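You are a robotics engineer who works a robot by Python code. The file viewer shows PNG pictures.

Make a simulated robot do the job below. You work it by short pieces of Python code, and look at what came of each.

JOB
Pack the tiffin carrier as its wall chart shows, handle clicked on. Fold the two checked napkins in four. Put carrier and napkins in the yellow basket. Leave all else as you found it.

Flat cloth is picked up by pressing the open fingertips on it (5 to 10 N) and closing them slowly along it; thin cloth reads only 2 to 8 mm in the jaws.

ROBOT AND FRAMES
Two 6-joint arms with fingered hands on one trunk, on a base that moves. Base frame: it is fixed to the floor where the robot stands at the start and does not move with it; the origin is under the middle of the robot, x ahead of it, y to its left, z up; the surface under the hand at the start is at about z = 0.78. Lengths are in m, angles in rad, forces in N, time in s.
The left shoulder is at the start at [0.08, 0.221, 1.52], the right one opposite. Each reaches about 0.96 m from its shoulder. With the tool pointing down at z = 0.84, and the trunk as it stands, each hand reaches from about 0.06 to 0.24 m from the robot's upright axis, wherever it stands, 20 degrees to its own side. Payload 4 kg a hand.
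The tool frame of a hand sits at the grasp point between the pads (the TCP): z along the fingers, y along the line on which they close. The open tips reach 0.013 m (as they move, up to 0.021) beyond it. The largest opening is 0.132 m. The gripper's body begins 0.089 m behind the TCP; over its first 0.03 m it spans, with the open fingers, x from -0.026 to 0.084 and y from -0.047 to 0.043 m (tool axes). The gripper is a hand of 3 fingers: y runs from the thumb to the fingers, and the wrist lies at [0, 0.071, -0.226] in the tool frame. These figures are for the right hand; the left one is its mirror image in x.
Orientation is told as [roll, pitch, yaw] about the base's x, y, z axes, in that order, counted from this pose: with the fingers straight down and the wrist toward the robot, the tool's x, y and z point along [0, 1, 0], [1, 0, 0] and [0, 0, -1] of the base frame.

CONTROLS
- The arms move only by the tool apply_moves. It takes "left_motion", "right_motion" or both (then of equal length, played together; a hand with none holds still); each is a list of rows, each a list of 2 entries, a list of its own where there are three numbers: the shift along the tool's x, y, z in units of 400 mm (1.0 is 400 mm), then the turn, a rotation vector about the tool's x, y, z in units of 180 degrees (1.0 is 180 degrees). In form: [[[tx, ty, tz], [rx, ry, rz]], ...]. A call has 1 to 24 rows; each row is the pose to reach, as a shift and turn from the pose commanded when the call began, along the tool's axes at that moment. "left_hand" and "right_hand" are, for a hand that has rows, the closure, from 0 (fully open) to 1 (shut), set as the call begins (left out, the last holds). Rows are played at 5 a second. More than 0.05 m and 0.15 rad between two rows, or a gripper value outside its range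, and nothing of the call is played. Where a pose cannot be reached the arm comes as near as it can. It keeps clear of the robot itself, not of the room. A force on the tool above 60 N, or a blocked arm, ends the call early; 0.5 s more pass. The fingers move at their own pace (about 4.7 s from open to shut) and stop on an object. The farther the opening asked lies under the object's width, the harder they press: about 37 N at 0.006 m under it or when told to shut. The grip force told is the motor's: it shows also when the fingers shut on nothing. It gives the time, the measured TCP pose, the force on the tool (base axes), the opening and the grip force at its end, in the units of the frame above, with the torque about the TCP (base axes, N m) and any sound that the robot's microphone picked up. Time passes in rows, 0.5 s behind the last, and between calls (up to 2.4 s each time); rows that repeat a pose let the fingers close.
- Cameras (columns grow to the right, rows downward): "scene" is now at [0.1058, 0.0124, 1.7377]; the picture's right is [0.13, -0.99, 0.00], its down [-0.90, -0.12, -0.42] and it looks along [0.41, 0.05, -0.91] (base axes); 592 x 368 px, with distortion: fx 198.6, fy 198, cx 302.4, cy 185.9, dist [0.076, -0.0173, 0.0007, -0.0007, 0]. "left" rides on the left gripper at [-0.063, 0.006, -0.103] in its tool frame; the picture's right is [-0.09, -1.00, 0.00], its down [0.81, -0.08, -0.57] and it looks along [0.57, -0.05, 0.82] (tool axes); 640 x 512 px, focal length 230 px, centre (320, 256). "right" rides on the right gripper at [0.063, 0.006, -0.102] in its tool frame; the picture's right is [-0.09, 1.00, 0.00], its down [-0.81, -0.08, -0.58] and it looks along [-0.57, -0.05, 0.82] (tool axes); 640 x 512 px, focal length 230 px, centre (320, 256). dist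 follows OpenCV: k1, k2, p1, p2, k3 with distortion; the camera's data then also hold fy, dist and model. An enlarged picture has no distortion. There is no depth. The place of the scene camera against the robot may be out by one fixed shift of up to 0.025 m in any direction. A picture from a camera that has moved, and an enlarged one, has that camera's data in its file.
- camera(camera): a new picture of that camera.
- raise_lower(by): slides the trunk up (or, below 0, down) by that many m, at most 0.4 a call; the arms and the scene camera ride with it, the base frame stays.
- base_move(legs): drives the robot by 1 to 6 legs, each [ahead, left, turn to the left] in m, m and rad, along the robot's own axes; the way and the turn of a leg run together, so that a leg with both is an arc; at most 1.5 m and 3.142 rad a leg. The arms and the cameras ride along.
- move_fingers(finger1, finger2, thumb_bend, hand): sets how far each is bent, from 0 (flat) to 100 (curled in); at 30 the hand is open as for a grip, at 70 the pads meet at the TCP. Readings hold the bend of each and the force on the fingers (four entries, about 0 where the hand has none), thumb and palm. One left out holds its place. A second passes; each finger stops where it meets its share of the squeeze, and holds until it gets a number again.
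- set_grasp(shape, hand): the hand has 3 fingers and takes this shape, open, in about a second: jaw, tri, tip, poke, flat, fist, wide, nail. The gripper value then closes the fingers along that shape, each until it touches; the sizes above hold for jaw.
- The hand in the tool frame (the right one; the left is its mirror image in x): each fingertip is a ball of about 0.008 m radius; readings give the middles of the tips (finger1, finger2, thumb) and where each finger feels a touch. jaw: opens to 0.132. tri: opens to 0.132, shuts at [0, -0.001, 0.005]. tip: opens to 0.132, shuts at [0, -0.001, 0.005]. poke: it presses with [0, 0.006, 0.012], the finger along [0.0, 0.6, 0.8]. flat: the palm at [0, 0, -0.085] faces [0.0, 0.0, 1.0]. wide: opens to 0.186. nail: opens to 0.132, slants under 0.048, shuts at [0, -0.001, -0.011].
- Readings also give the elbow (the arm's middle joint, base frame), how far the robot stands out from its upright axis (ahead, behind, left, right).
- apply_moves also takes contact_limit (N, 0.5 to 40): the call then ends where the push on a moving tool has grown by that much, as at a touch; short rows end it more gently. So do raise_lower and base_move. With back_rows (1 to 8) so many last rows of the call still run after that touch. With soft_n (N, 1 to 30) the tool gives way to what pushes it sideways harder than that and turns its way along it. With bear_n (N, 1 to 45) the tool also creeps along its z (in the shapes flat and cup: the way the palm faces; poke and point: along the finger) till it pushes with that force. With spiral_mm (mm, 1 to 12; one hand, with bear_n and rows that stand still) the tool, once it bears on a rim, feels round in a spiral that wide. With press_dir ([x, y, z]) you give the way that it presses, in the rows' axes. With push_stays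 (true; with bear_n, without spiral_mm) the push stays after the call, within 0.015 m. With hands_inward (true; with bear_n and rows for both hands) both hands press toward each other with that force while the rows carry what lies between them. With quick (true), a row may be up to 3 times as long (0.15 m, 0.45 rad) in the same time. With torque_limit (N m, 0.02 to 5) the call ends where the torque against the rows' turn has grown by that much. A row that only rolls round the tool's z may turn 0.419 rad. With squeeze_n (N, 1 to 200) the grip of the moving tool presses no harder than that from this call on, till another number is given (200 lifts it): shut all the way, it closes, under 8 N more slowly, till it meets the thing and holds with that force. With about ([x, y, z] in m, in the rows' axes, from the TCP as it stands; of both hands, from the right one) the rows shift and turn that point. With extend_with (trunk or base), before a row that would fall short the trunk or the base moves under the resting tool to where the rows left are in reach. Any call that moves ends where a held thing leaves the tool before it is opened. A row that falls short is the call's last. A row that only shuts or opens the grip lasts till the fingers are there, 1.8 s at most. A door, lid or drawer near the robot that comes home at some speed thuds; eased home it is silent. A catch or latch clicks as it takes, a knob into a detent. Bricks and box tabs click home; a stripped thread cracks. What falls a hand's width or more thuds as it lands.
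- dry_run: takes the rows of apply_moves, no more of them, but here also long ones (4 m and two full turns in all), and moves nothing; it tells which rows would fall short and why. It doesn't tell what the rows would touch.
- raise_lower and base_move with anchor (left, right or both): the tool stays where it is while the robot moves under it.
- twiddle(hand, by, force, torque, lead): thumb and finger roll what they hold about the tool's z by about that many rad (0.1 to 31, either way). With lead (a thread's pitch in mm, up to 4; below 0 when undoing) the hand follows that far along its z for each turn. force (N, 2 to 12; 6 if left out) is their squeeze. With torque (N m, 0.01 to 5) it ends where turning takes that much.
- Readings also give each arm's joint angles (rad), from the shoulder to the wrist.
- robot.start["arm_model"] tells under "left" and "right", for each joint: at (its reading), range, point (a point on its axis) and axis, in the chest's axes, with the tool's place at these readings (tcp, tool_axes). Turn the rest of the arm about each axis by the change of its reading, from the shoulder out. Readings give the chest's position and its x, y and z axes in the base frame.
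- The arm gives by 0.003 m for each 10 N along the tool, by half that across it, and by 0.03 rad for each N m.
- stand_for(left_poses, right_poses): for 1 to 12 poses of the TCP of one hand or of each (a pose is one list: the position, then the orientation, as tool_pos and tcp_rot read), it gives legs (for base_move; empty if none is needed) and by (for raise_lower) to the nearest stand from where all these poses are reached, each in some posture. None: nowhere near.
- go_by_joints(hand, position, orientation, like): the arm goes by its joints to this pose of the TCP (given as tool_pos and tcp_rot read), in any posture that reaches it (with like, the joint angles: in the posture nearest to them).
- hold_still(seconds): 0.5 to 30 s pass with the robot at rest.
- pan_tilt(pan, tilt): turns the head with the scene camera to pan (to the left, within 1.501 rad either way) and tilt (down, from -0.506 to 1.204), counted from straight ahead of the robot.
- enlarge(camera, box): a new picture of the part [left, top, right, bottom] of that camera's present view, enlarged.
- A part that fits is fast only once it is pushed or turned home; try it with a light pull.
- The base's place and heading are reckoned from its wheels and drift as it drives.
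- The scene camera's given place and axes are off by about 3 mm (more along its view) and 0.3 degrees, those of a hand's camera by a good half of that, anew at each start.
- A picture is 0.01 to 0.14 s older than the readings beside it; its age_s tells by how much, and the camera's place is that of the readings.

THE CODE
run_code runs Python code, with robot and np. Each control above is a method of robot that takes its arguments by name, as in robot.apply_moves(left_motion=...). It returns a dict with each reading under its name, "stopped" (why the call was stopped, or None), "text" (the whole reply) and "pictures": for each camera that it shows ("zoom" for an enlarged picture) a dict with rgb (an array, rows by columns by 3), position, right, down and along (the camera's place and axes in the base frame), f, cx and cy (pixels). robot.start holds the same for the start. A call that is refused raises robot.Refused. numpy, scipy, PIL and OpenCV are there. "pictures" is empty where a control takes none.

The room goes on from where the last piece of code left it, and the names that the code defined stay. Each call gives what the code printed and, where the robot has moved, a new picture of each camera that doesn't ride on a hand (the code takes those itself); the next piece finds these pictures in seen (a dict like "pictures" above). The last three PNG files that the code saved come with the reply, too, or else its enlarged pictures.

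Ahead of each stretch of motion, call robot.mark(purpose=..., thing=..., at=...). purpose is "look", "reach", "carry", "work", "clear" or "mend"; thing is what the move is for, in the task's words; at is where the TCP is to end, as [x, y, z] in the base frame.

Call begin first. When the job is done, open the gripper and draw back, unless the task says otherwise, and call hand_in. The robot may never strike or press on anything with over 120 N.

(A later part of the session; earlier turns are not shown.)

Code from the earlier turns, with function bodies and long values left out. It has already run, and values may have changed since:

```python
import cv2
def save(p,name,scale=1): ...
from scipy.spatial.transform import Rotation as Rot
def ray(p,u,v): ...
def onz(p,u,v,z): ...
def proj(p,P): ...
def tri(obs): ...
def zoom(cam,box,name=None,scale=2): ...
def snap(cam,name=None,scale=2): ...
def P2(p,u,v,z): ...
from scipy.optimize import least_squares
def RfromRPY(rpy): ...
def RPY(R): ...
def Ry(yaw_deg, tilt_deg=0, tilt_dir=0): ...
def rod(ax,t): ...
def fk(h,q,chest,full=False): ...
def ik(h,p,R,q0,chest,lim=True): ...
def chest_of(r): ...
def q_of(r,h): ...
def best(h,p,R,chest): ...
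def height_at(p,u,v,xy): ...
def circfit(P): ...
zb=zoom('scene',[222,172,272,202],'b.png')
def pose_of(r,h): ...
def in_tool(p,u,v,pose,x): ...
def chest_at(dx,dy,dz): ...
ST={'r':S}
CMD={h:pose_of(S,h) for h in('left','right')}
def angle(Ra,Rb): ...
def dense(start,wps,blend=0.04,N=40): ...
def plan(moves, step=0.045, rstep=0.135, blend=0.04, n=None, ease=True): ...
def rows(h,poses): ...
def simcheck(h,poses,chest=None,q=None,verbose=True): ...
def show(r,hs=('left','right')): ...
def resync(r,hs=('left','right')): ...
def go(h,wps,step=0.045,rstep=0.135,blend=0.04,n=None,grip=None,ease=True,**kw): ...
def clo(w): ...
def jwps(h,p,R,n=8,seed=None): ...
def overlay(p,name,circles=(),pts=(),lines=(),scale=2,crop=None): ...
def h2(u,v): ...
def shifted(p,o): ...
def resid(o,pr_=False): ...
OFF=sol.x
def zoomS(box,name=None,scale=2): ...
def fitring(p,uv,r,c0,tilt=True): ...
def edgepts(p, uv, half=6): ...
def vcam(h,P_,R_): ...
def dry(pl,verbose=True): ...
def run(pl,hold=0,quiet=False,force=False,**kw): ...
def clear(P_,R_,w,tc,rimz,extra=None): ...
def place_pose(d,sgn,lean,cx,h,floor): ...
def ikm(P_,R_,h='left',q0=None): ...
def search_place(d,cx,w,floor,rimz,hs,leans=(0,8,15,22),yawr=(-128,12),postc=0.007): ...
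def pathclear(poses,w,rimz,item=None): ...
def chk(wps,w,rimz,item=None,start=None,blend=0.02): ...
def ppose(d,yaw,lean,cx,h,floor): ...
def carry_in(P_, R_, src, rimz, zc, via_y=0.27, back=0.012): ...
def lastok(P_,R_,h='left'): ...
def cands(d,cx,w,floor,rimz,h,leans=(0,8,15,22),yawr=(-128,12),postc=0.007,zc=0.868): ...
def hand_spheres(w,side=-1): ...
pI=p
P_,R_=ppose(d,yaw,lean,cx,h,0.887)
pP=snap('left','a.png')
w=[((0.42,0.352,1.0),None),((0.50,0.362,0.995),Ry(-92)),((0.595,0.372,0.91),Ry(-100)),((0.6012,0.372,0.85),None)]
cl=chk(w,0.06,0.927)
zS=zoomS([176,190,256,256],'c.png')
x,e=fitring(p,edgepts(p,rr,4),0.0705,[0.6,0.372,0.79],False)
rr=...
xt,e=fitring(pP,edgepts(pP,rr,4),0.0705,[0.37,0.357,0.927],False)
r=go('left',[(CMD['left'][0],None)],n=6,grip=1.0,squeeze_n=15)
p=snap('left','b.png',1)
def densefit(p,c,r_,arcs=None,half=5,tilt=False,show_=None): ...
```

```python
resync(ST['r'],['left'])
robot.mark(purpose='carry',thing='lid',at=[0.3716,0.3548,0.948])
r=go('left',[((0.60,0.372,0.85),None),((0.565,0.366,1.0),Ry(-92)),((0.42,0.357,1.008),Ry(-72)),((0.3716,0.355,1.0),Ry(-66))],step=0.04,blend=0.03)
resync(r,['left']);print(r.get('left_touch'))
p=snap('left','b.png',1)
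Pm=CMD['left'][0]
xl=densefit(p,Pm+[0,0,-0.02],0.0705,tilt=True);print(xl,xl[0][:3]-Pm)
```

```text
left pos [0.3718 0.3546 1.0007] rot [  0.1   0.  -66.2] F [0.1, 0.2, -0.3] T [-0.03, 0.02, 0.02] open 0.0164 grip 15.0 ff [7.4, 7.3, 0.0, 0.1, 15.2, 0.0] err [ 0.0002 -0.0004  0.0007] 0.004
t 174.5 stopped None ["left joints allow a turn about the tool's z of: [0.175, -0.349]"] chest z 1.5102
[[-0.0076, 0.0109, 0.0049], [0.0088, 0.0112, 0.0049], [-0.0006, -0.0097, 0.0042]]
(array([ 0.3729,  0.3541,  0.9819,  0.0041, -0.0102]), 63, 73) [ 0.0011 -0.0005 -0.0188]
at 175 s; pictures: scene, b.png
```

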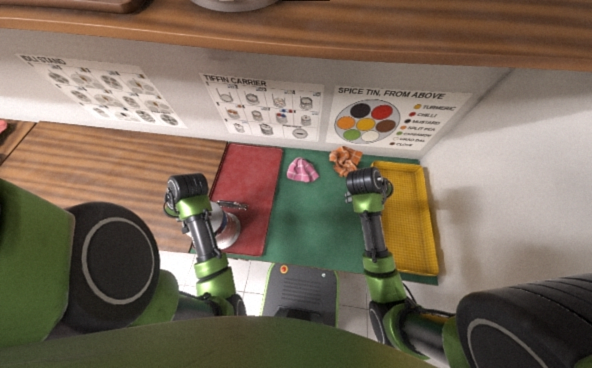

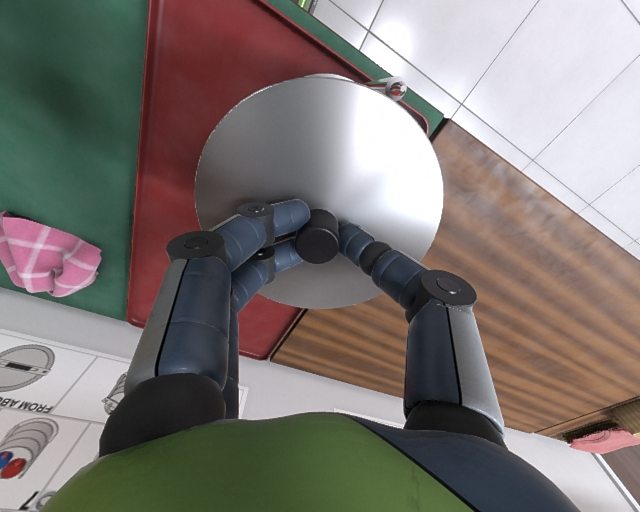

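```python
r=go('left',[((0.3707,0.3556,0.99),Ry(-66)),((0.3707,0.3556,0.958),None)],step=0.012,contact_limit=4,blend=0.002)
if not r['stopped']: r=go('left',[((0.3707,0.3556,0.938),None)],step=0.004,contact_limit=4,ease=False)
p=snap('left','b.png');Pm=pose_of(r,'left')[0]
xl=densefit(p,Pm+[0,0,-0.02],0.0705,tilt=True);print(xl)
```

```text
left pos [0.3704 0.3561 0.9577] rot [  0.    0.  -66.2] F [-1.0, -0.1, -0.3] T [0.02, -0.16, -0.02] open 0.0164 grip 15.0 ff [7.4, 7.4, 0.0, 0.0, 15.2, 0.0] err [-0.0003  0.0005 -0.0003] 0.003
t 176.7 stopped None ["left joints allow a turn about the tool's z of: [0.0, -0.349]"] chest z 1.5102
left pos [0.3702 0.3564 0.949 ] rot [  0.   -0.1 -66.2] F [0.3, 0.1, 0.2] T [-0.06, 0.02, 0.01] open 0.0164 grip 15.1 ff [7.6, 7.8, 0.0, 0.1, 14.7, 0.0] err [-0.0005  0.0008  0.011 ] 0.004
t 178.1 stopped stopped in row 4 (left hand): the force on the tool changed by as much as was asked; the commanded pose now lies on the row's line, as far along as the tool got ["left joints allow a turn about the tool's z of: [0.0, -0.524]", "stopped in row 4 (left hand): the force on the tool changed by as much as was asked; the commanded pose now lies on the row's line, as far along as the tool got"] chest z 1.5101
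(array([0.3714, 0.3556, 0.9304, 0.0065, 0.003 ]), 66, 74)
at 178 s; pictures: scene, b.png
```

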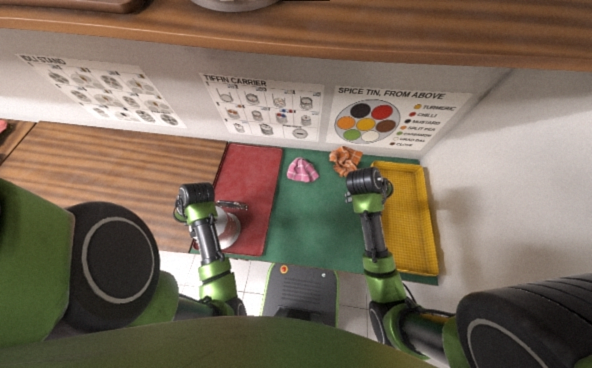

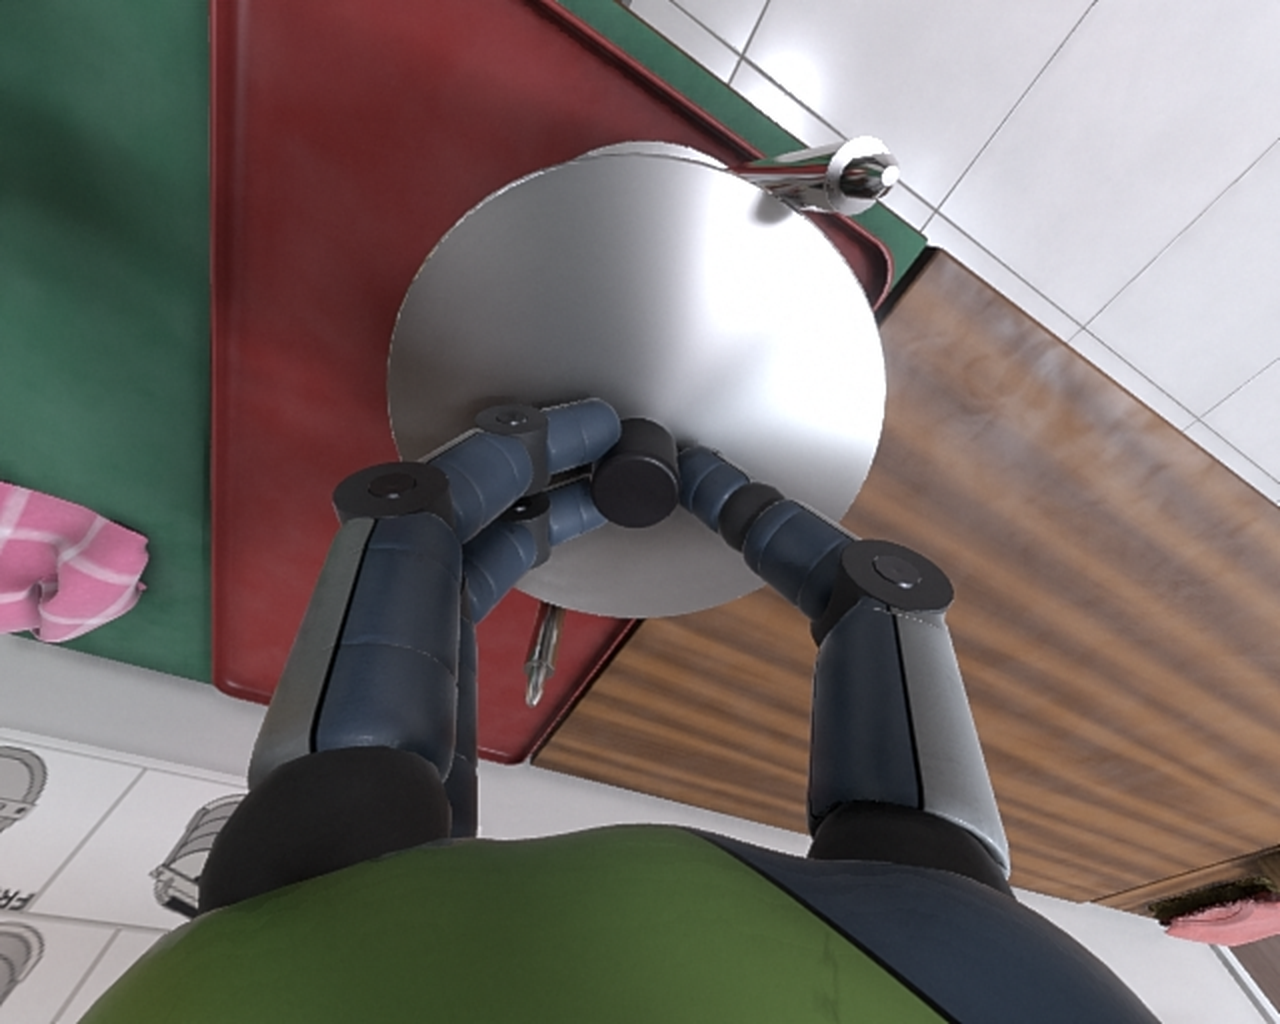

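```python
pLid=p
print('posts',P2(p,889,175,0.9656),P2(p,861,175,0.953),P2(p,532,704,0.9656))
robot.mark(purpose='clear',thing='lid',at=[0.372,0.354,0.99])
r=go('left',[(CMD['left'][0],Ry(-66))],n=3,grip=clo(0.036))
def onx(p,u,v,x):
    o,d=ray(p,*h2(u,v));return o+d*(x-o[0])/d[0]
zbo=shifted(zb,OFF)
print('holes',P2(zbo,167,340,0.787),P2(zbo,878,418,0.787))
print('sleeve scene',onx(zbo,632,315,0.4965),onx(zbo,305,283,0.4958),'edges',onx(zbo,470,262,0.496),onx(zbo,465,338,0.496))
print('sleeve hand',onx(pI,166,290,0.4968),tri([(pI,*h2(166,290)),(zbo,*h2(632,315))]),onx(pI,215,165,0.497),P2(pI,215,165,0.787),P2(pI,115,47,0.787))
```

```text
posts [0.2948 0.3574 0.9656] [0.2942 0.3578 0.953 ] [0.4501 0.3613 0.9656]
left pos [0.3705 0.3564 0.9493] rot [  0.    0.  -65.7] F [0.4, 1.1, 1.4] T [-0.16, 0.07, 0.03] open 0.0398 grip 0.1 ff [0.4, 0.4, 0.0, 0.1, 0.1, 0.0] err [0.0003 0.     0.0003] 0.005
t 179.2 stopped None ["left joints allow a turn about the tool's z of: [0.0, -0.524]"] chest z 1.5102
holes [0.493  0.4341 0.787 ] [0.4951 0.2781 0.787 ]
sleeve scene [0.4965 0.3234 0.8232] [0.4958 0.3938 0.8208] edges [0.496  0.3526 0.8417] [0.496  0.365  0.8011]
sleeve hand [0.4968 0.3256 0.8228] (array([0.4972, 0.3248, 0.822 ]), [0.001, 0.001]) [0.497  0.3073 0.7734] [0.4875 0.3053 0.787 ] [0.4937 0.2801 0.787 ]
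at 179 s; pictures: scene
```

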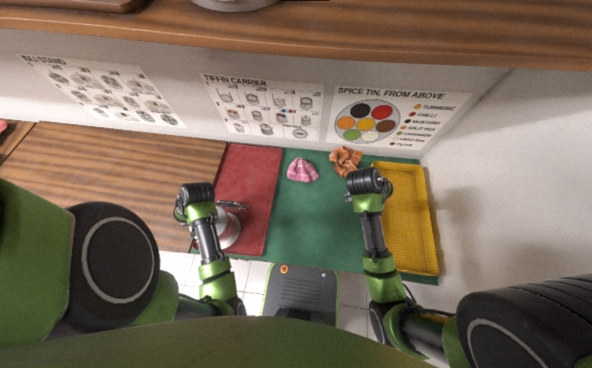

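```python
POSTS=[np.array([0.4501,0.3612]),np.array([0.2943,0.3576])]
def clear2(P_,R_,w):
    s=hand_spheres(w);X=P_+s[:,:3]@R_.T;r_=s[:,3]
    rho=np.linalg.norm(X[:,:2]-[0.372,0.3565],axis=1)
    dt=np.hypot(np.maximum(rho-0.072,0),np.maximum(X[:,2]-0.931,0))-r_
    dp=np.min([np.hypot(np.linalg.norm(X[:,:2]-q,axis=1),np.maximum(X[:,2]-0.962,0))-r_-0.0055 for q in POSTS],axis=0)
    return min(dt.min(),dp.min())
HS=np.array([0.496,0.358,0.821])
def Rh(yaw,a,b):
    return Ry(yaw)@Rot.from_euler('x',a,degrees=True).as_matrix()@Rot.from_euler('y',b,degrees=True).as_matrix()
q_neg=np.array([0.6,0,1.5,0,-1.0,-2.8])
for yaw in(-180,-170,-160,-150,-140):
    for a in(-15,-22,-30):
        s=''
        for b in(-20,-10,0,10,20):
            R_=Rh(yaw,a,b);P_=HS-R_@[0,0,0.005];mg,q=ikm(P_,R_,q0=q_neg);mg2,_=ikm(P_+[0.01,0,0.05],R_,q0=q_neg)
            s+='  b%3d: c %.3f m %5.2f'%(b,clear2(P_,R_,0.035),min(mg,mg2))
        print(yaw,a,(Rh(yaw,a,0)[:,2]).round(2),s)
```

```text
-180 -15 [-0.26 -0.   -0.97]   b-20: c -0.003 m -1.00  b-10: c -0.005 m -1.00  b  0: c -0.002 m -1.00  b 10: c -0.003 m -1.00  b 20: c -0.004 m -1.00
-180 -22 [-0.37 -0.   -0.93]   b-20: c 0.002 m -1.00  b-10: c 0.002 m -1.00  b  0: c 0.003 m -1.00  b 10: c 0.004 m -1.00  b 20: c 0.003 m -1.00
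-180 -30 [-0.5  -0.   -0.87]   b-20: c 0.007 m -1.00  b-10: c 0.007 m -1.00  b  0: c 0.007 m -1.00  b 10: c 0.007 m -1.00  b 20: c 0.007 m -1.00
-170 -15 [-0.25 -0.04 -0.97]   b-20: c -0.002 m -1.00  b-10: c -0.004 m -1.00  b  0: c -0.006 m -1.00  b 10: c -0.004 m -1.00  b 20: c -0.005 m -1.00
-170 -22 [-0.37 -0.07 -0.93]   b-20: c 0.002 m -1.00  b-10: c 0.000 m -1.00  b  0: c -0.001 m -1.00  b 10: c -0.001 m -1.00  b 20: c -0.001 m -1.00
-170 -30 [-0.49 -0.09 -0.87]   b-20: c 0.006 m -1.00  b-10: c 0.005 m -1.00  b  0: c 0.004 m -1.00  b 10: c 0.003 m -1.00  b 20: c 0.002 m -1.00
-160 -15 [-0.24 -0.09 -0.97]   b-20: c 0.001 m -1.00  b-10: c -0.002 m -1.00  b  0: c -0.006 m -1.00  b 10: c -0.009 m -1.00  b 20: c -0.009 m -1.00
-160 -22 [-0.35 -0.13 -0.93]   b-20: c 0.003 m -1.00  b-10: c 0.001 m -1.00  b  0: c -0.002 m -1.00  b 10: c -0.004 m -1.00  b 20: c -0.005 m -1.00
-160 -30 [-0.47 -0.17 -0.87]   b-20: c 0.007 m -1.00  b-10: c 0.005 m -1.00  b  0: c 0.003 m -1.00  b 10: c 0.001 m -1.00  b 20: c -0.001 m -1.00
-150 -15 [-0.22 -0.13 -0.97]   b-20: c 0.005 m -1.00  b-10: c 0.002 m -1.00  b  0: c -0.003 m -1.00  b 10: c -0.012 m -1.00  b 20: c -0.014 m -1.00
-150 -22 [-0.32 -0.19 -0.93]   b-20: c 0.007 m -1.00  b-10: c 0.004 m -1.00  b  0: c 0.000 m -1.00  b 10: c -0.005 m -1.00  b 20: c -0.008 m -1.00
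-150 -30 [-0.43 -0.25 -0.87]   b-20: c 0.009 m -1.00  b-10: c 0.006 m -1.00  b  0: c 0.003 m -1.00  b 10: c 0.000 m -1.00  b 20: c -0.003 m -1.00
-140 -15 [-0.2  -0.17 -0.97]   b-20: c 0.009 m  0.16  b-10: c 0.007 m  0.12  b  0: c 0.002 m  0.06  b 10: c -0.007 m -1.00  b 20: c -0.015 m -1.00
-140 -22 [-0.29 -0.24 -0.93]   b-20: c 0.010 m  0.09  b-10: c 0.008 m  0.07  b  0: c 0.003 m  0.04  b 10: c -0.005 m -1.00  b 20: c -0.012 m -1.00
-140 -30 [-0.38 -0.32 -0.87]   b-20: c 0.011 m  0.03  b-10: c 0.009 m  0.03  b  0: c 0.006 m  0.02  b 10: c 0.001 m -1.00  b 20: c -0.004 m -1.00
at 179 s; pictures: none, as the robot has not moved
```

```python
wd=0.068;th_t=np.array([0,-(wd/2+0.008),0.0045])
Rd=Ry(-92)@Rot.from_euler('x',-3,degrees=True).as_matrix()
print('thumb rel',Rd@th_t,'finger rel',Rd@np.array([0,wd/2+0.007,0.005]))
Pd=np.array([0.4962,0.279,0.786+0.008])-Rd@th_t
w=[((0.371,0.354,0.98),None),((0.40,0.29,0.99),Ry(-68)),((0.485,0.24,0.94),Ry(-85)),(Pd+[0,0,0.05],Rd),(Pd+[0,0,0.008],None)]
print(Pd,min(clear2(a,b,wd) for a,b in dense(CMD['left'],w,0.025,10)[8:]))
robot.mark(purpose='reach',thing='end of the handle bar',at=Pd.tolist())
r=go('left',w,step=0.04,blend=0.025,grip=clo(wd));resync(r,['left'])
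print(r['left_fingertips'])
p=snap('left','a.png')
```

```text
thumb rel [ 0.0015  0.0417 -0.0067] finger rel [-0.0014 -0.0412 -0.0028]
[0.4947 0.2373 0.8007] 0.021944438408311673
left pos [0.4948 0.238  0.8074] rot [ -0.5  -2.8 -91.8] F [0.2, 0.0, 1.0] T [-0.01, 0.02, 0.01] open 0.0676 grip 0.1 ff [0.0, 0.0, 0.0, 0.1, 0.1, 0.0] err [ 0.0001  0.0007 -0.0013] 0.010
t 181.8 stopped None ["left joints allow a turn about the tool's z of: [1.222, -1.222]"] chest z 1.5102
[[-0.0119, 0.0421, 0.0048], [0.0124, 0.0422, 0.0051], [0.0003, -0.0429, 0.0039]]
at 182 s; pictures: scene, a.png
```

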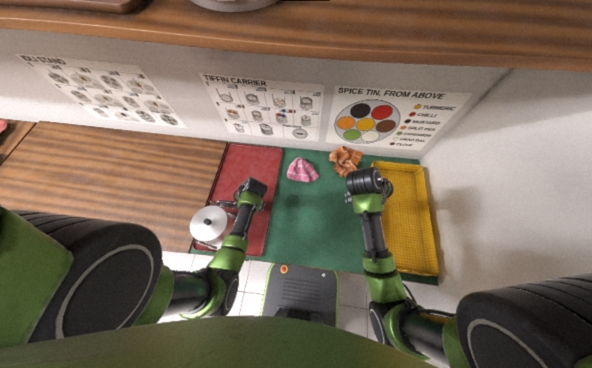

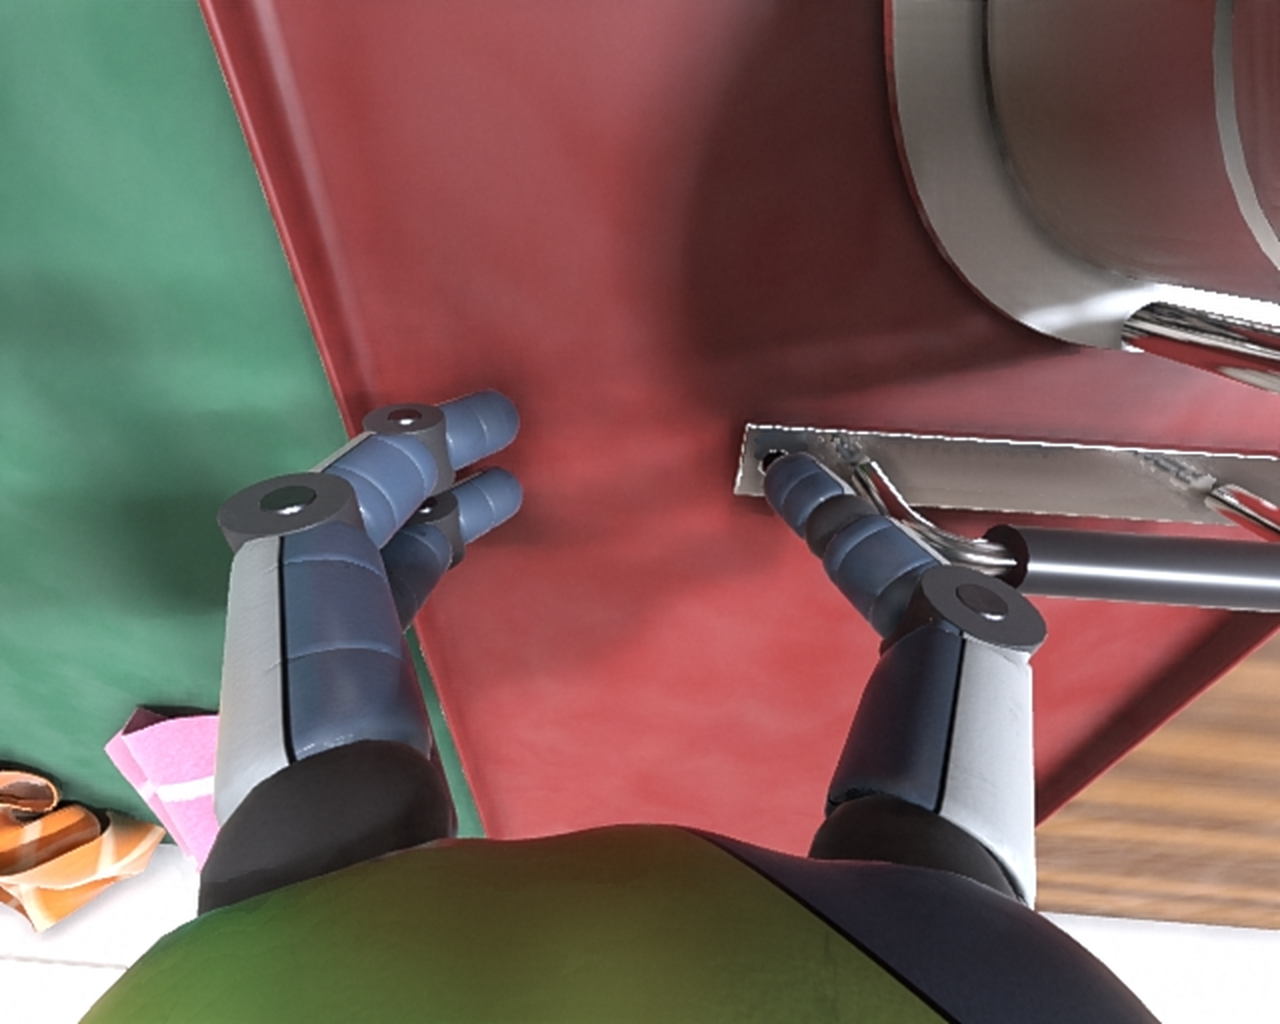

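```python
hole=P2(p,773,462,0.7865);Pm,Rm=CMD['left'];th=Pm+Rm@np.array(r['left_fingertips'][2]);print(hole,th)
dxy=np.r_[(hole-th)[:2],0]
robot.mark(purpose='work',thing='handle (draw it clear of the carrier)',at=[0.645,0.245,0.80])
r=go('left',[(Pm+dxy+[0,0,-0.004],None),(Pm+dxy+[0,0,-0.011],None)],step=0.003,contact_limit=3,ease=False,blend=0)
print(r.get('left_touch'))
```

```text
[0.4951 0.2767 0.7865] [0.4964 0.2806 0.8014]
left pos [0.4945 0.2349 0.8052] rot [ -0.4  -2.6 -91.8] F [-0.2, 0.7, 2.7] T [0.02, -0.03, 0.01] open 0.0676 grip 0.1 ff [0.1, 0.0, 0.2, 0.1, 2.0, 0.0] err [0.001  0.0009 0.0088] 0.004
t 183.1 stopped stopped in row 4 (left hand): the force on the tool changed by as much as was asked; the commanded pose now lies on the row's line, as far along as the tool got ["left joints allow a turn about the tool's z of: [1.222, -1.222]", "stopped in row 4 (left hand): the force on the tool changed by as much as was asked; the commanded pose now lies on the row's line, as far along as the tool got"] chest z 1.5102
[None, None, [0.002, -0.0469, 0.0138]]
at 183 s; pictures: scene
```

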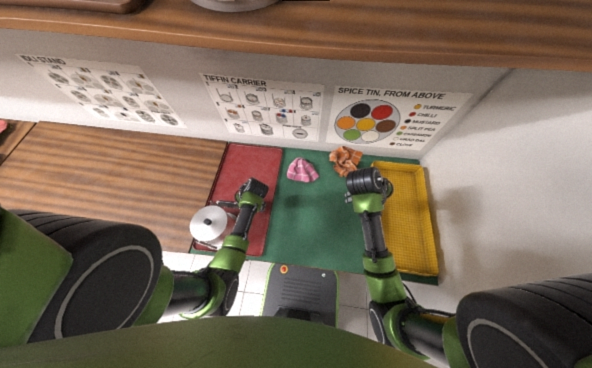

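```python
Pm,Rm=CMD['left']
r=go('left',[(Pm+[0.15,0.008,0],None)],step=0.012,bear_n=3,press_dir=(Rm.T@[0,0,-1]).tolist())
print(r.get('left_touch'))
p=snap('left','a.png');zS=zoomS([186,160,286,256],'b.png')
```

```text
left pos [0.6438 0.2422 0.8005] rot [ -0.4  -2.7 -91.8] F [-1.3, 1.0, 1.7] T [-0.09, -0.16, -0.01] open 0.0684 grip 0.0 ff [0.0, 0.1, 0.0, 0.0, 1.2, 0.0] err [-0.0007 -0.0007 -0.0047] 0.002
t 186.4 stopped None ["left joints allow a turn about the tool's z of: [1.222, -4.712]"] chest z 1.5102
[None, None, [0.0037, -0.0483, 0.0134]]
at 186 s; pictures: scene, a.png, b.png
```

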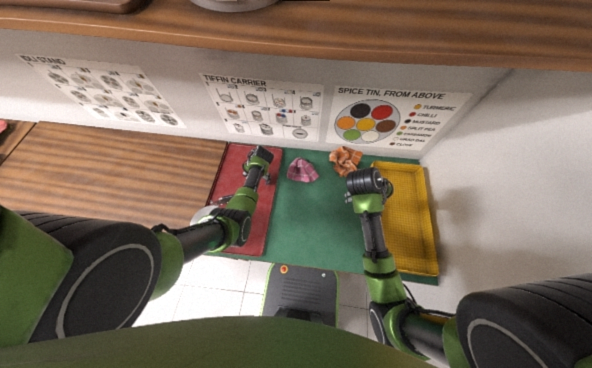

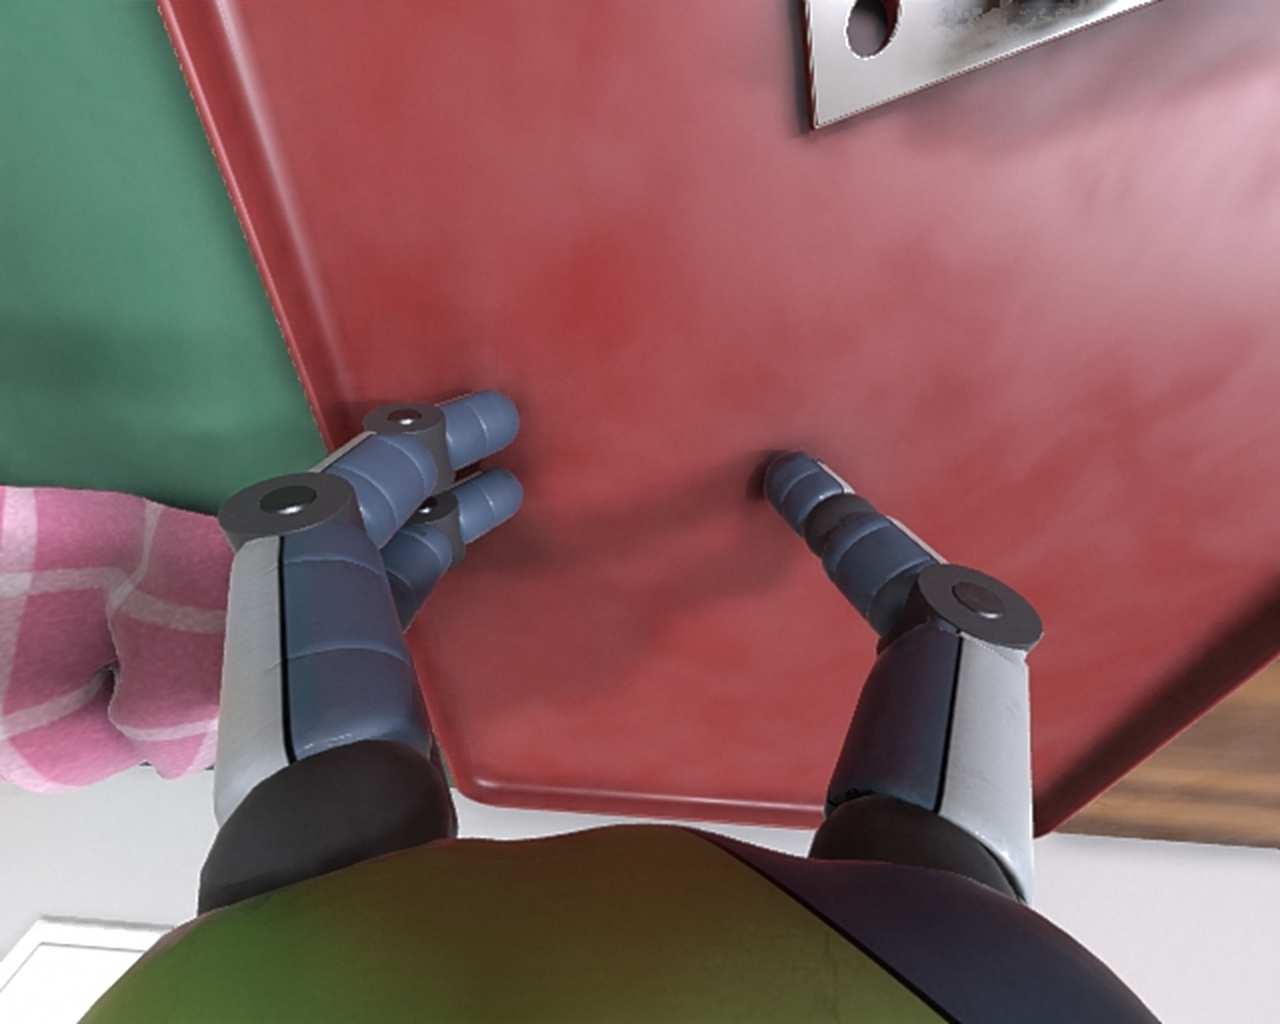

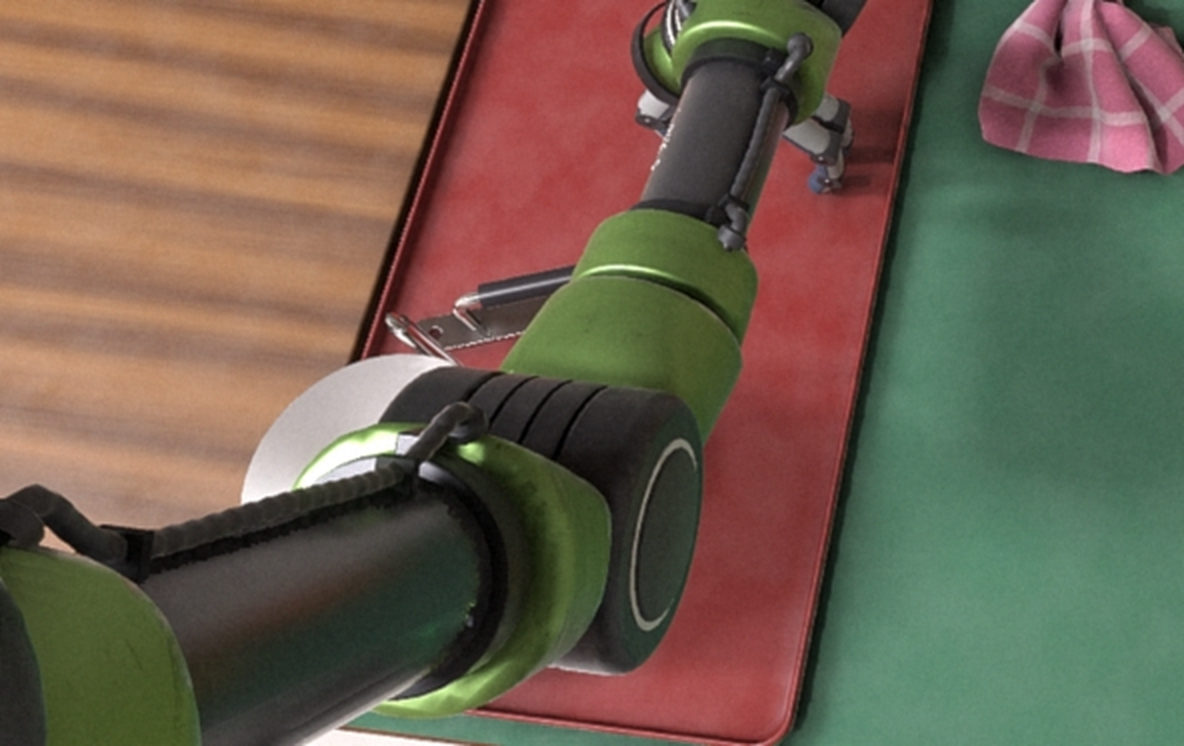

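```python
hR=P2(p,872,24,0.789);hL=P2(zS,436,331,0.789);print(hR,hL,np.linalg.norm(hR-hL),'edge',P2(p,815,128,0.789),P2(p,1160,2,0.789))
e=P2(p,1160,2,0.789)-P2(p,815,128,0.789);print(np.degrees(np.arctan2(e[1],e[0])),np.degrees(np.arctan2((hL-hR)[1],(hL-hR)[0])))
print('tray corner',P2(zS,790,738,0.795))
HS=np.r_[(0.5*(hR+hL))[:2],0.8225]
for yaw in(-150,-146,-143,-140):
  for b in(0,-8):
    R_=Rh(yaw,0,b);P_=HS-R_@[0,0,0.005];print(yaw,b,round(clear2(P_,R_,0.04),4),ikm(P_,R_,q0=q_neg)[0],ikm(P_+[0,0,0.04],R_,q0=q_neg)[0])
```

```text
[0.5544 0.276  0.789 ] [0.5    0.4226 0.789 ] 0.15637822089773806 edge [0.5686 0.2701 0.789 ] [0.5494 0.322  0.789 ]
110.28112577275996 110.3857169824293
tray corner [0.2885 0.1463 0.795 ]
-150 0 0.021 -1 -1
-150 -8 0.0275 0.1297803144539107 0.08380080968786396
-146 0 0.0242 0.08678252682891419 0.0646371265025909
-146 -8 0.0249 0.23896729335944578 0.18477599489582008
-143 0 0.0229 0.17747586638236879 0.14696129376446976
-143 -8 0.0223 0.3162715759202235 0.25696144585050407
-140 0 0.0195 0.265652848865789 0.2274626364471657
-140 -8 0.0198 0.38967537819382025 0.32607045110913413
at 186 s; pictures: none, as the robot has not moved
```

```python
Rg=Ry(-146.5)
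w=[(CMD['left'][0]+[-0.01,0.01,0.04],None),((0.575,0.32,0.875),Ry(-130)),(HS+[0.002,0,0.05],Rg)]
print(min(clear2(a,b,0.05) for a,b in dense(CMD['left'],w,0.025,10)))
robot.mark(purpose='reach',thing='handle',at=(HS+[0,0,0.004]).tolist())
r=go('left',w,step=0.035,blend=0.025,grip=clo(0.042));resync(r,['left'])
p=snap('left','a.png')
```

```text
0.024931060012360513
left pos [0.5294 0.3492 0.8717] rot [   0.5    0.3 -146.4] F [0.1, 0.6, 0.7] T [-0.08, 0.01, -0.02] open 0.0413 grip 0.0 ff [0.0, 0.0, 0.0, 0.0, 0.0, 0.0] err [ 0.0002 -0.0001 -0.0008] 0.010
t 188.9 stopped None ["left joints allow a turn about the tool's z of: [0.0, -1.92]"] chest z 1.5102
at 189 s; pictures: scene, a.png
```

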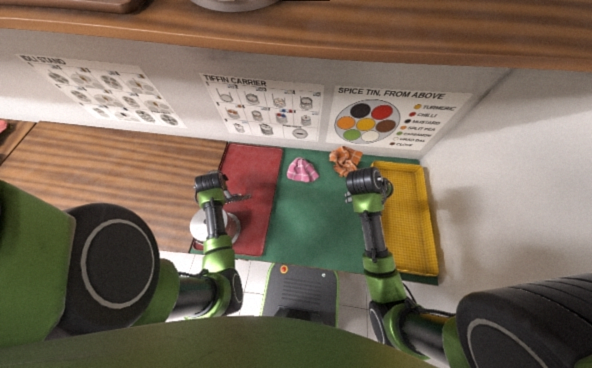

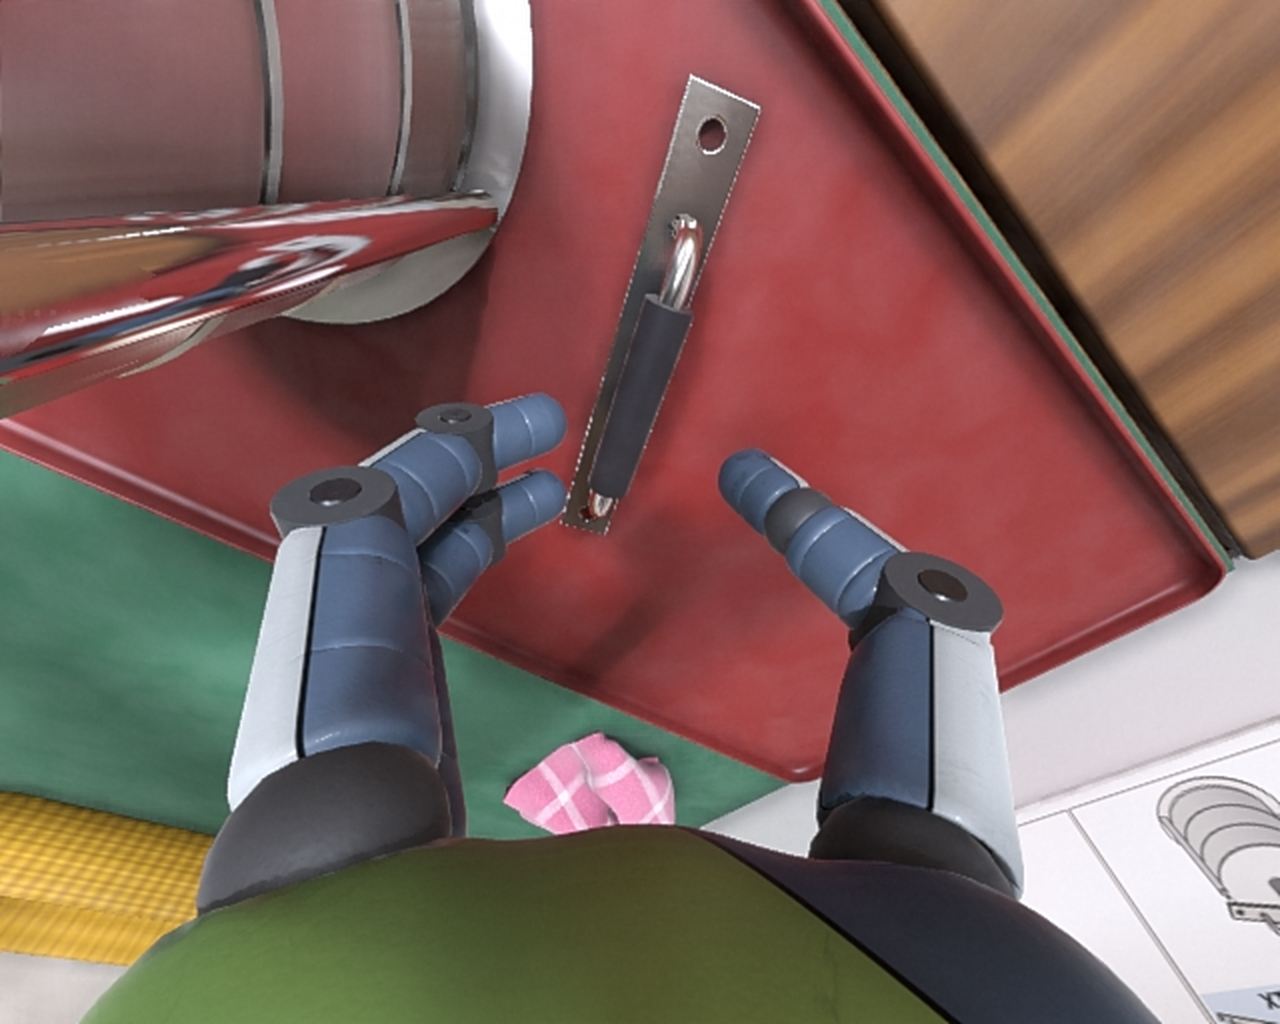

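```python
hL=P2(p,711,134,0.789);hR=P2(p,587,514,0.789);print(hL,hR,np.linalg.norm(hL-hR))
C=0.5*(hL+hR);u=(hR-hL)/np.linalg.norm(hR-hL)
print('sleeve ends',height_at(p,668,303,(C-0.0345*u)[:2]),height_at(p,610,490,(C+0.0345*u)[:2]),C)
HS=np.r_[C[:2],0.823]
r=go('left',[(HS+[0,0,0.02],Rg),(HS+[0,0,0.004],None)],step=0.02)
print(r.get('left_touch'))
r=go('left',[(CMD['left'][0],None)],n=7,grip=1.0,squeeze_n=30)
print(r['left_fingertips'],r.get('left_touch'))
p=snap('left','a.png')
```

```text
[0.4979 0.4222 0.789 ] [0.5519 0.2787 0.789 ] 0.15332061853442186
sleeve ends [0.5123 0.3821 0.8317] [0.5385 0.3191 0.8288] [0.5249 0.3505 0.789 ]
left pos [0.5242 0.3509 0.8272] rot [  -0.2    0.  -146.4] F [-0.6, 1.0, 1.6] T [-0.16, -0.05, -0.02] open 0.0413 grip 0.0 ff [0.1, 0.1, 0.0, 0.0, 0.0, 0.1] err [-0.0007  0.0004  0.0002] 0.004
t 190.2 stopped None ["left joints allow a turn about the tool's z of: [0.0, -2.443]"] chest z 1.5102
None
left pos [0.5244 0.3509 0.8271] rot [  -0.2    0.  -146.4] F [-0.4, 0.8, 1.3] T [-0.12, -0.04, -0.01] open 0.0008 grip 29.8 ff [0.4, 0.0, 0.0, 0.0, 0.0, 0.0] err [-0.0005  0.0004  0.0001] 0.004
t 193.5 stopped None ["left joints allow a turn about the tool's z of: [0.0, -2.443]"] chest z 1.5102
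[[-0.0121, 0.0009, 0.0019], [0.0125, 0.0016, 0.0026], [-0.0004, 0.0013, -0.002]] [[-0.0123, 0.0144, -0.0158], None, None]
at 194 s; pictures: scene, a.png
```

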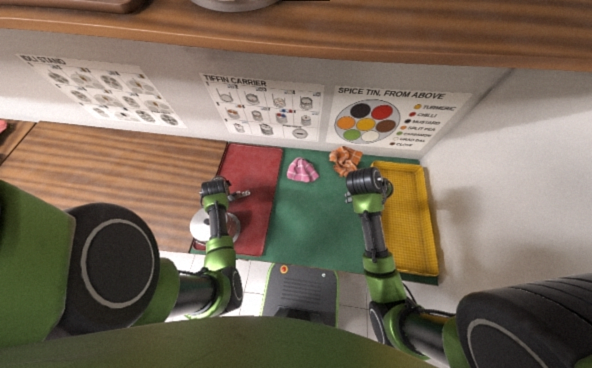

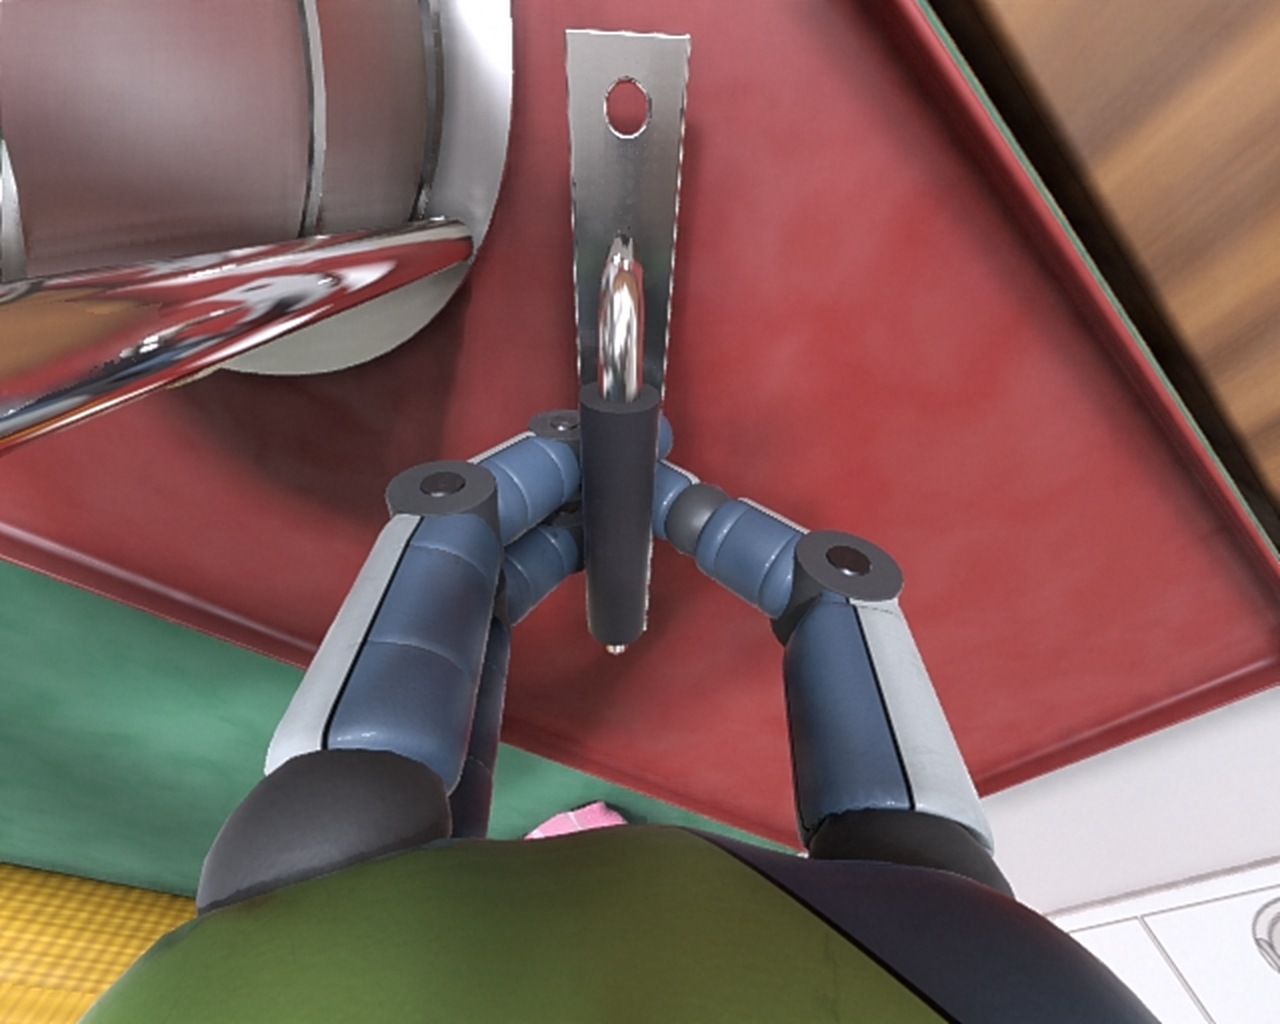

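```python
def barfit(p,c1,c2,hole,eL,eR,x0):
    def f(x):
        Rb=Rot.from_euler('ZYX',x[3:]).as_matrix();o=[]
        for loc,uv in(((-0.0885,-0.0115,0),c1),((-0.0885,0.0115,0),c2),((-0.078,0,0),hole)):
            if uv is not None: o+=list(proj(p,x[:3]+Rb@loc)[0]-h2(*uv))
        for sy,pts in((-0.0115,eL),(0.0115,eR)):
            a,b=proj(p,[x[:3]+Rb@(-0.08,sy,0),x[:3]+Rb@(0.05,sy,0)]);n=np.array([-(b-a)[1],(b-a)[0]]);n/=np.linalg.norm(n)
            for uv in pts:o.append((np.array(h2(*uv))-a)@n)
        return np.r_[o,x[4]*3,x[5]*5]
    s=least_squares(f,x0);Rb=Rot.from_euler('ZYX',s.x[3:]).as_matrix()
    return s.x,s.x[:3]+Rb@(-0.078,0,0),s.x[:3]+Rb@(0.078,0,0),np.abs(s.fun).max()
x,n_,f_,e=barfit(p,(566,30),(691,34),(628,107),[(572,200),(580,385)],[(680,190),(666,390)],[0.524,0.35,0.805,np.radians(-56),0,0])
print(x[:3]-pose_of(ST['r'],'left')[0],np.degrees(x[3:]),e)
robot.mark(purpose='carry',thing='handle',at=[0.372,0.359,0.985])
r=robot.raise_lower(by=0.06);resync(r);show(r,['left']);print(r.get('left_touch'))
p=snap('left','a.png')
w=[((0.535,0.345,0.95),Ry(-135)),((0.52,0.35,1.005),Ry(-110)),((0.42,0.36,1.005),Ry(-89)),((0.372,0.364,0.998),Ry(-89)),((0.372,0.364,0.96),Ry(-89))]
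print(dry(plan({'left':w})))
```

```text
[-0.0039 -0.0048 -0.0161] [-53.0777  -0.81     2.7568] 0.3947816926087171
left pos [0.5242 0.3508 0.8858] rot [  -0.2   -0.1 -146.4] F [-0.7, 0.3, -0.3] T [-0.03, -0.09, -0.04] open 0.0005 grip 30.1 ff [0.4, 0.0, 0.1, 0.0, 0.0, 0.0] err [0. 0. 0.] 0.000
t 194.8 stopped None [] chest z 1.5706
[[-0.0117, 0.014, -0.0158], None, None]
True
at 195 s; pictures: scene, a.png
```

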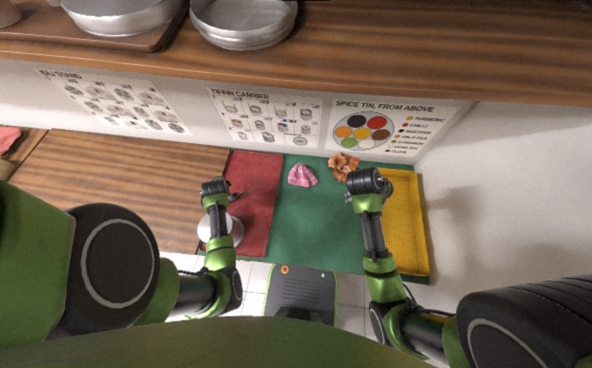

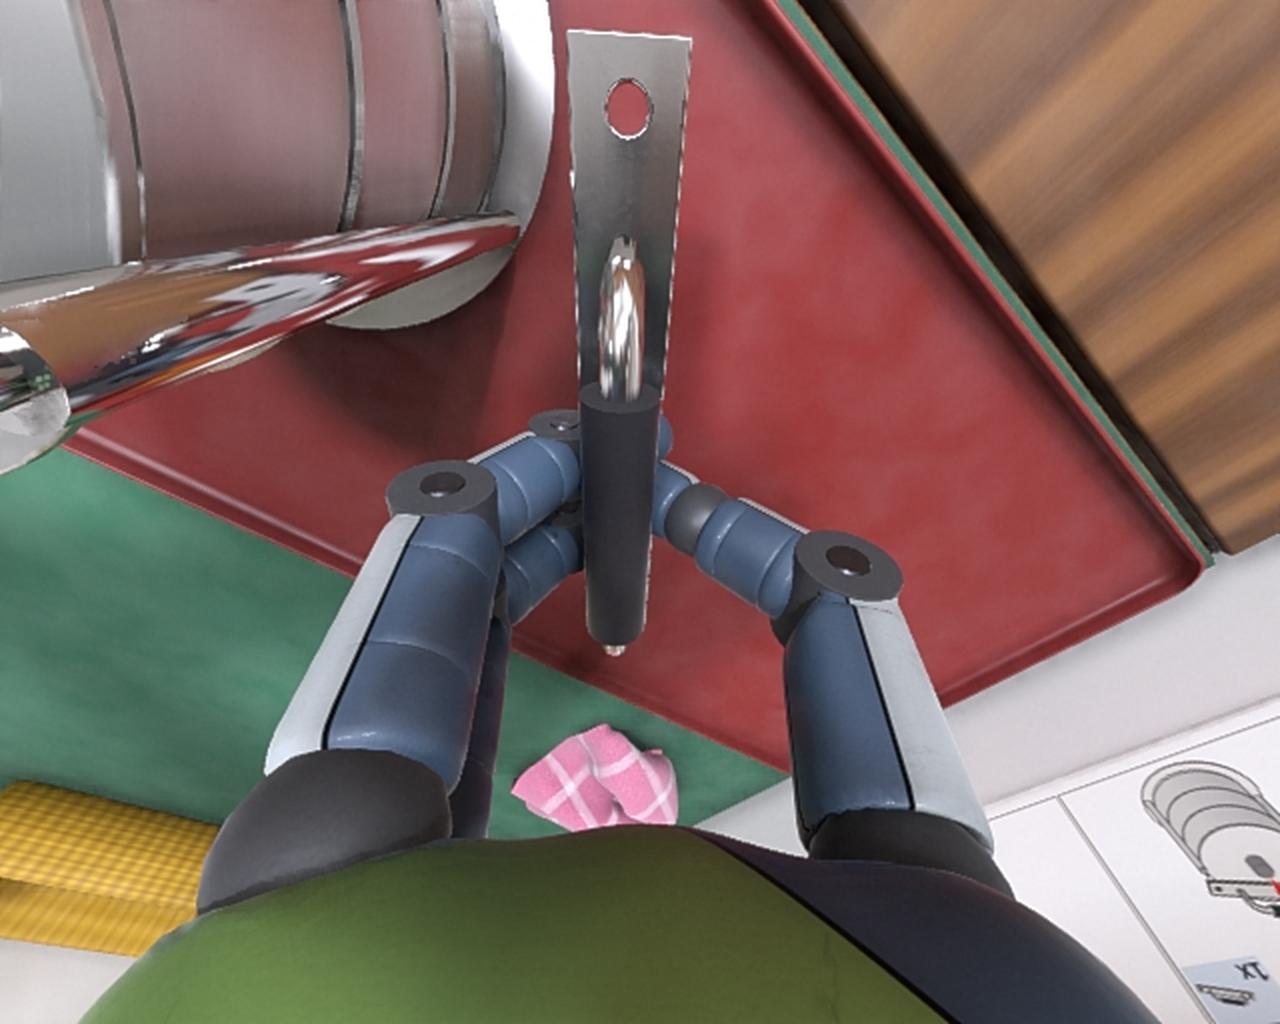

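```python
hb=np.array([0.0018,0.0059,0.016])
mid=0.5*(POSTS[0]+POSTS[1]);Rp=Ry(-92)
Pp=np.r_[mid,0]-np.r_[(Rp@hb)[:2],0];print(Pp)
w=[((0.53,0.35,0.96),Ry(-142)),((0.52,0.352,1.008),Ry(-130)),((0.43,0.362,1.005),Ry(-100)),(Pp+[0,0,0.993],Rp)]
robot.mark(purpose='carry',thing='handle',at=(Pp+[0,0,0.975]).tolist())
r=go('left',w,step=0.025,rstep=0.09,blend=0.02);resync(r,['left'])
p=snap('left','a.png');z=zoom('left',[260,0,380,130],'b.png');zS=zoomS([176,190,256,256],'c.png')
```

```text
[0.3706 0.3654 0.    ]
["left hand would fall short: row 15 (row 15: the arm would meet the robot's body; short by 0.004 m and 0.0 rad; the last pose is in reach with the trunk moved by -0.1 m; with extend_with the robot looks for a place from which the rows are in reach)"]
left rows 15 err 0.0002 margin 0.09 jump 0.09 q [ 0.57 -0.45  2.13 -0.58 -1.29 -2.13] worst [0.53 0.35 0.9 ] [ 0.44 -0.17  1.65 -0.15 -0.8  -2.91]
Traceback (most recent call last):
  File "code100", line 7, in <module>
    r=go('left',w,step=0.025,rstep=0.09,blend=0.02);resync(r,['left'])
  File "code11", line 83, in go
    return run(plan({h:wps},step,rstep,blend,n,ease),**kw)
  File "code31", line 14, in run
    raise RuntimeError('unreachable')
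RuntimeError: unreachable
at 195 s; pictures: scene
```

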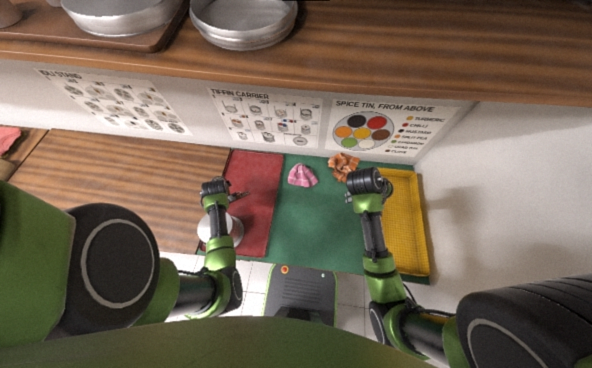

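```python
for lean,dr in((1.5,180),(2.5,180),(3,150),(3,210),(4,90),(4,270)):
    Rp=Ry(-92,lean,dr);Pp=np.r_[mid,0]-np.r_[(Rp@hb)[:2],0]
    w=[((0.53,0.35,0.96),Ry(-142)),((0.52,0.352,1.008),Ry(-130)),((0.43,0.362,1.005),Ry(-100)),(Pp+[0,0,0.993],Rp),(Pp+[0,0,0.96],Rp),(Pp+[-0.003,0.003,0.97],Rp)]
    print(lean,dr,dry(plan({'left':w},step=0.025,blend=0.002),False))
```

```text
1.5 180 True
2.5 180 True
3 150 True
3 210 True
4 90 False
4 270 True
at 195 s; pictures: scene
```

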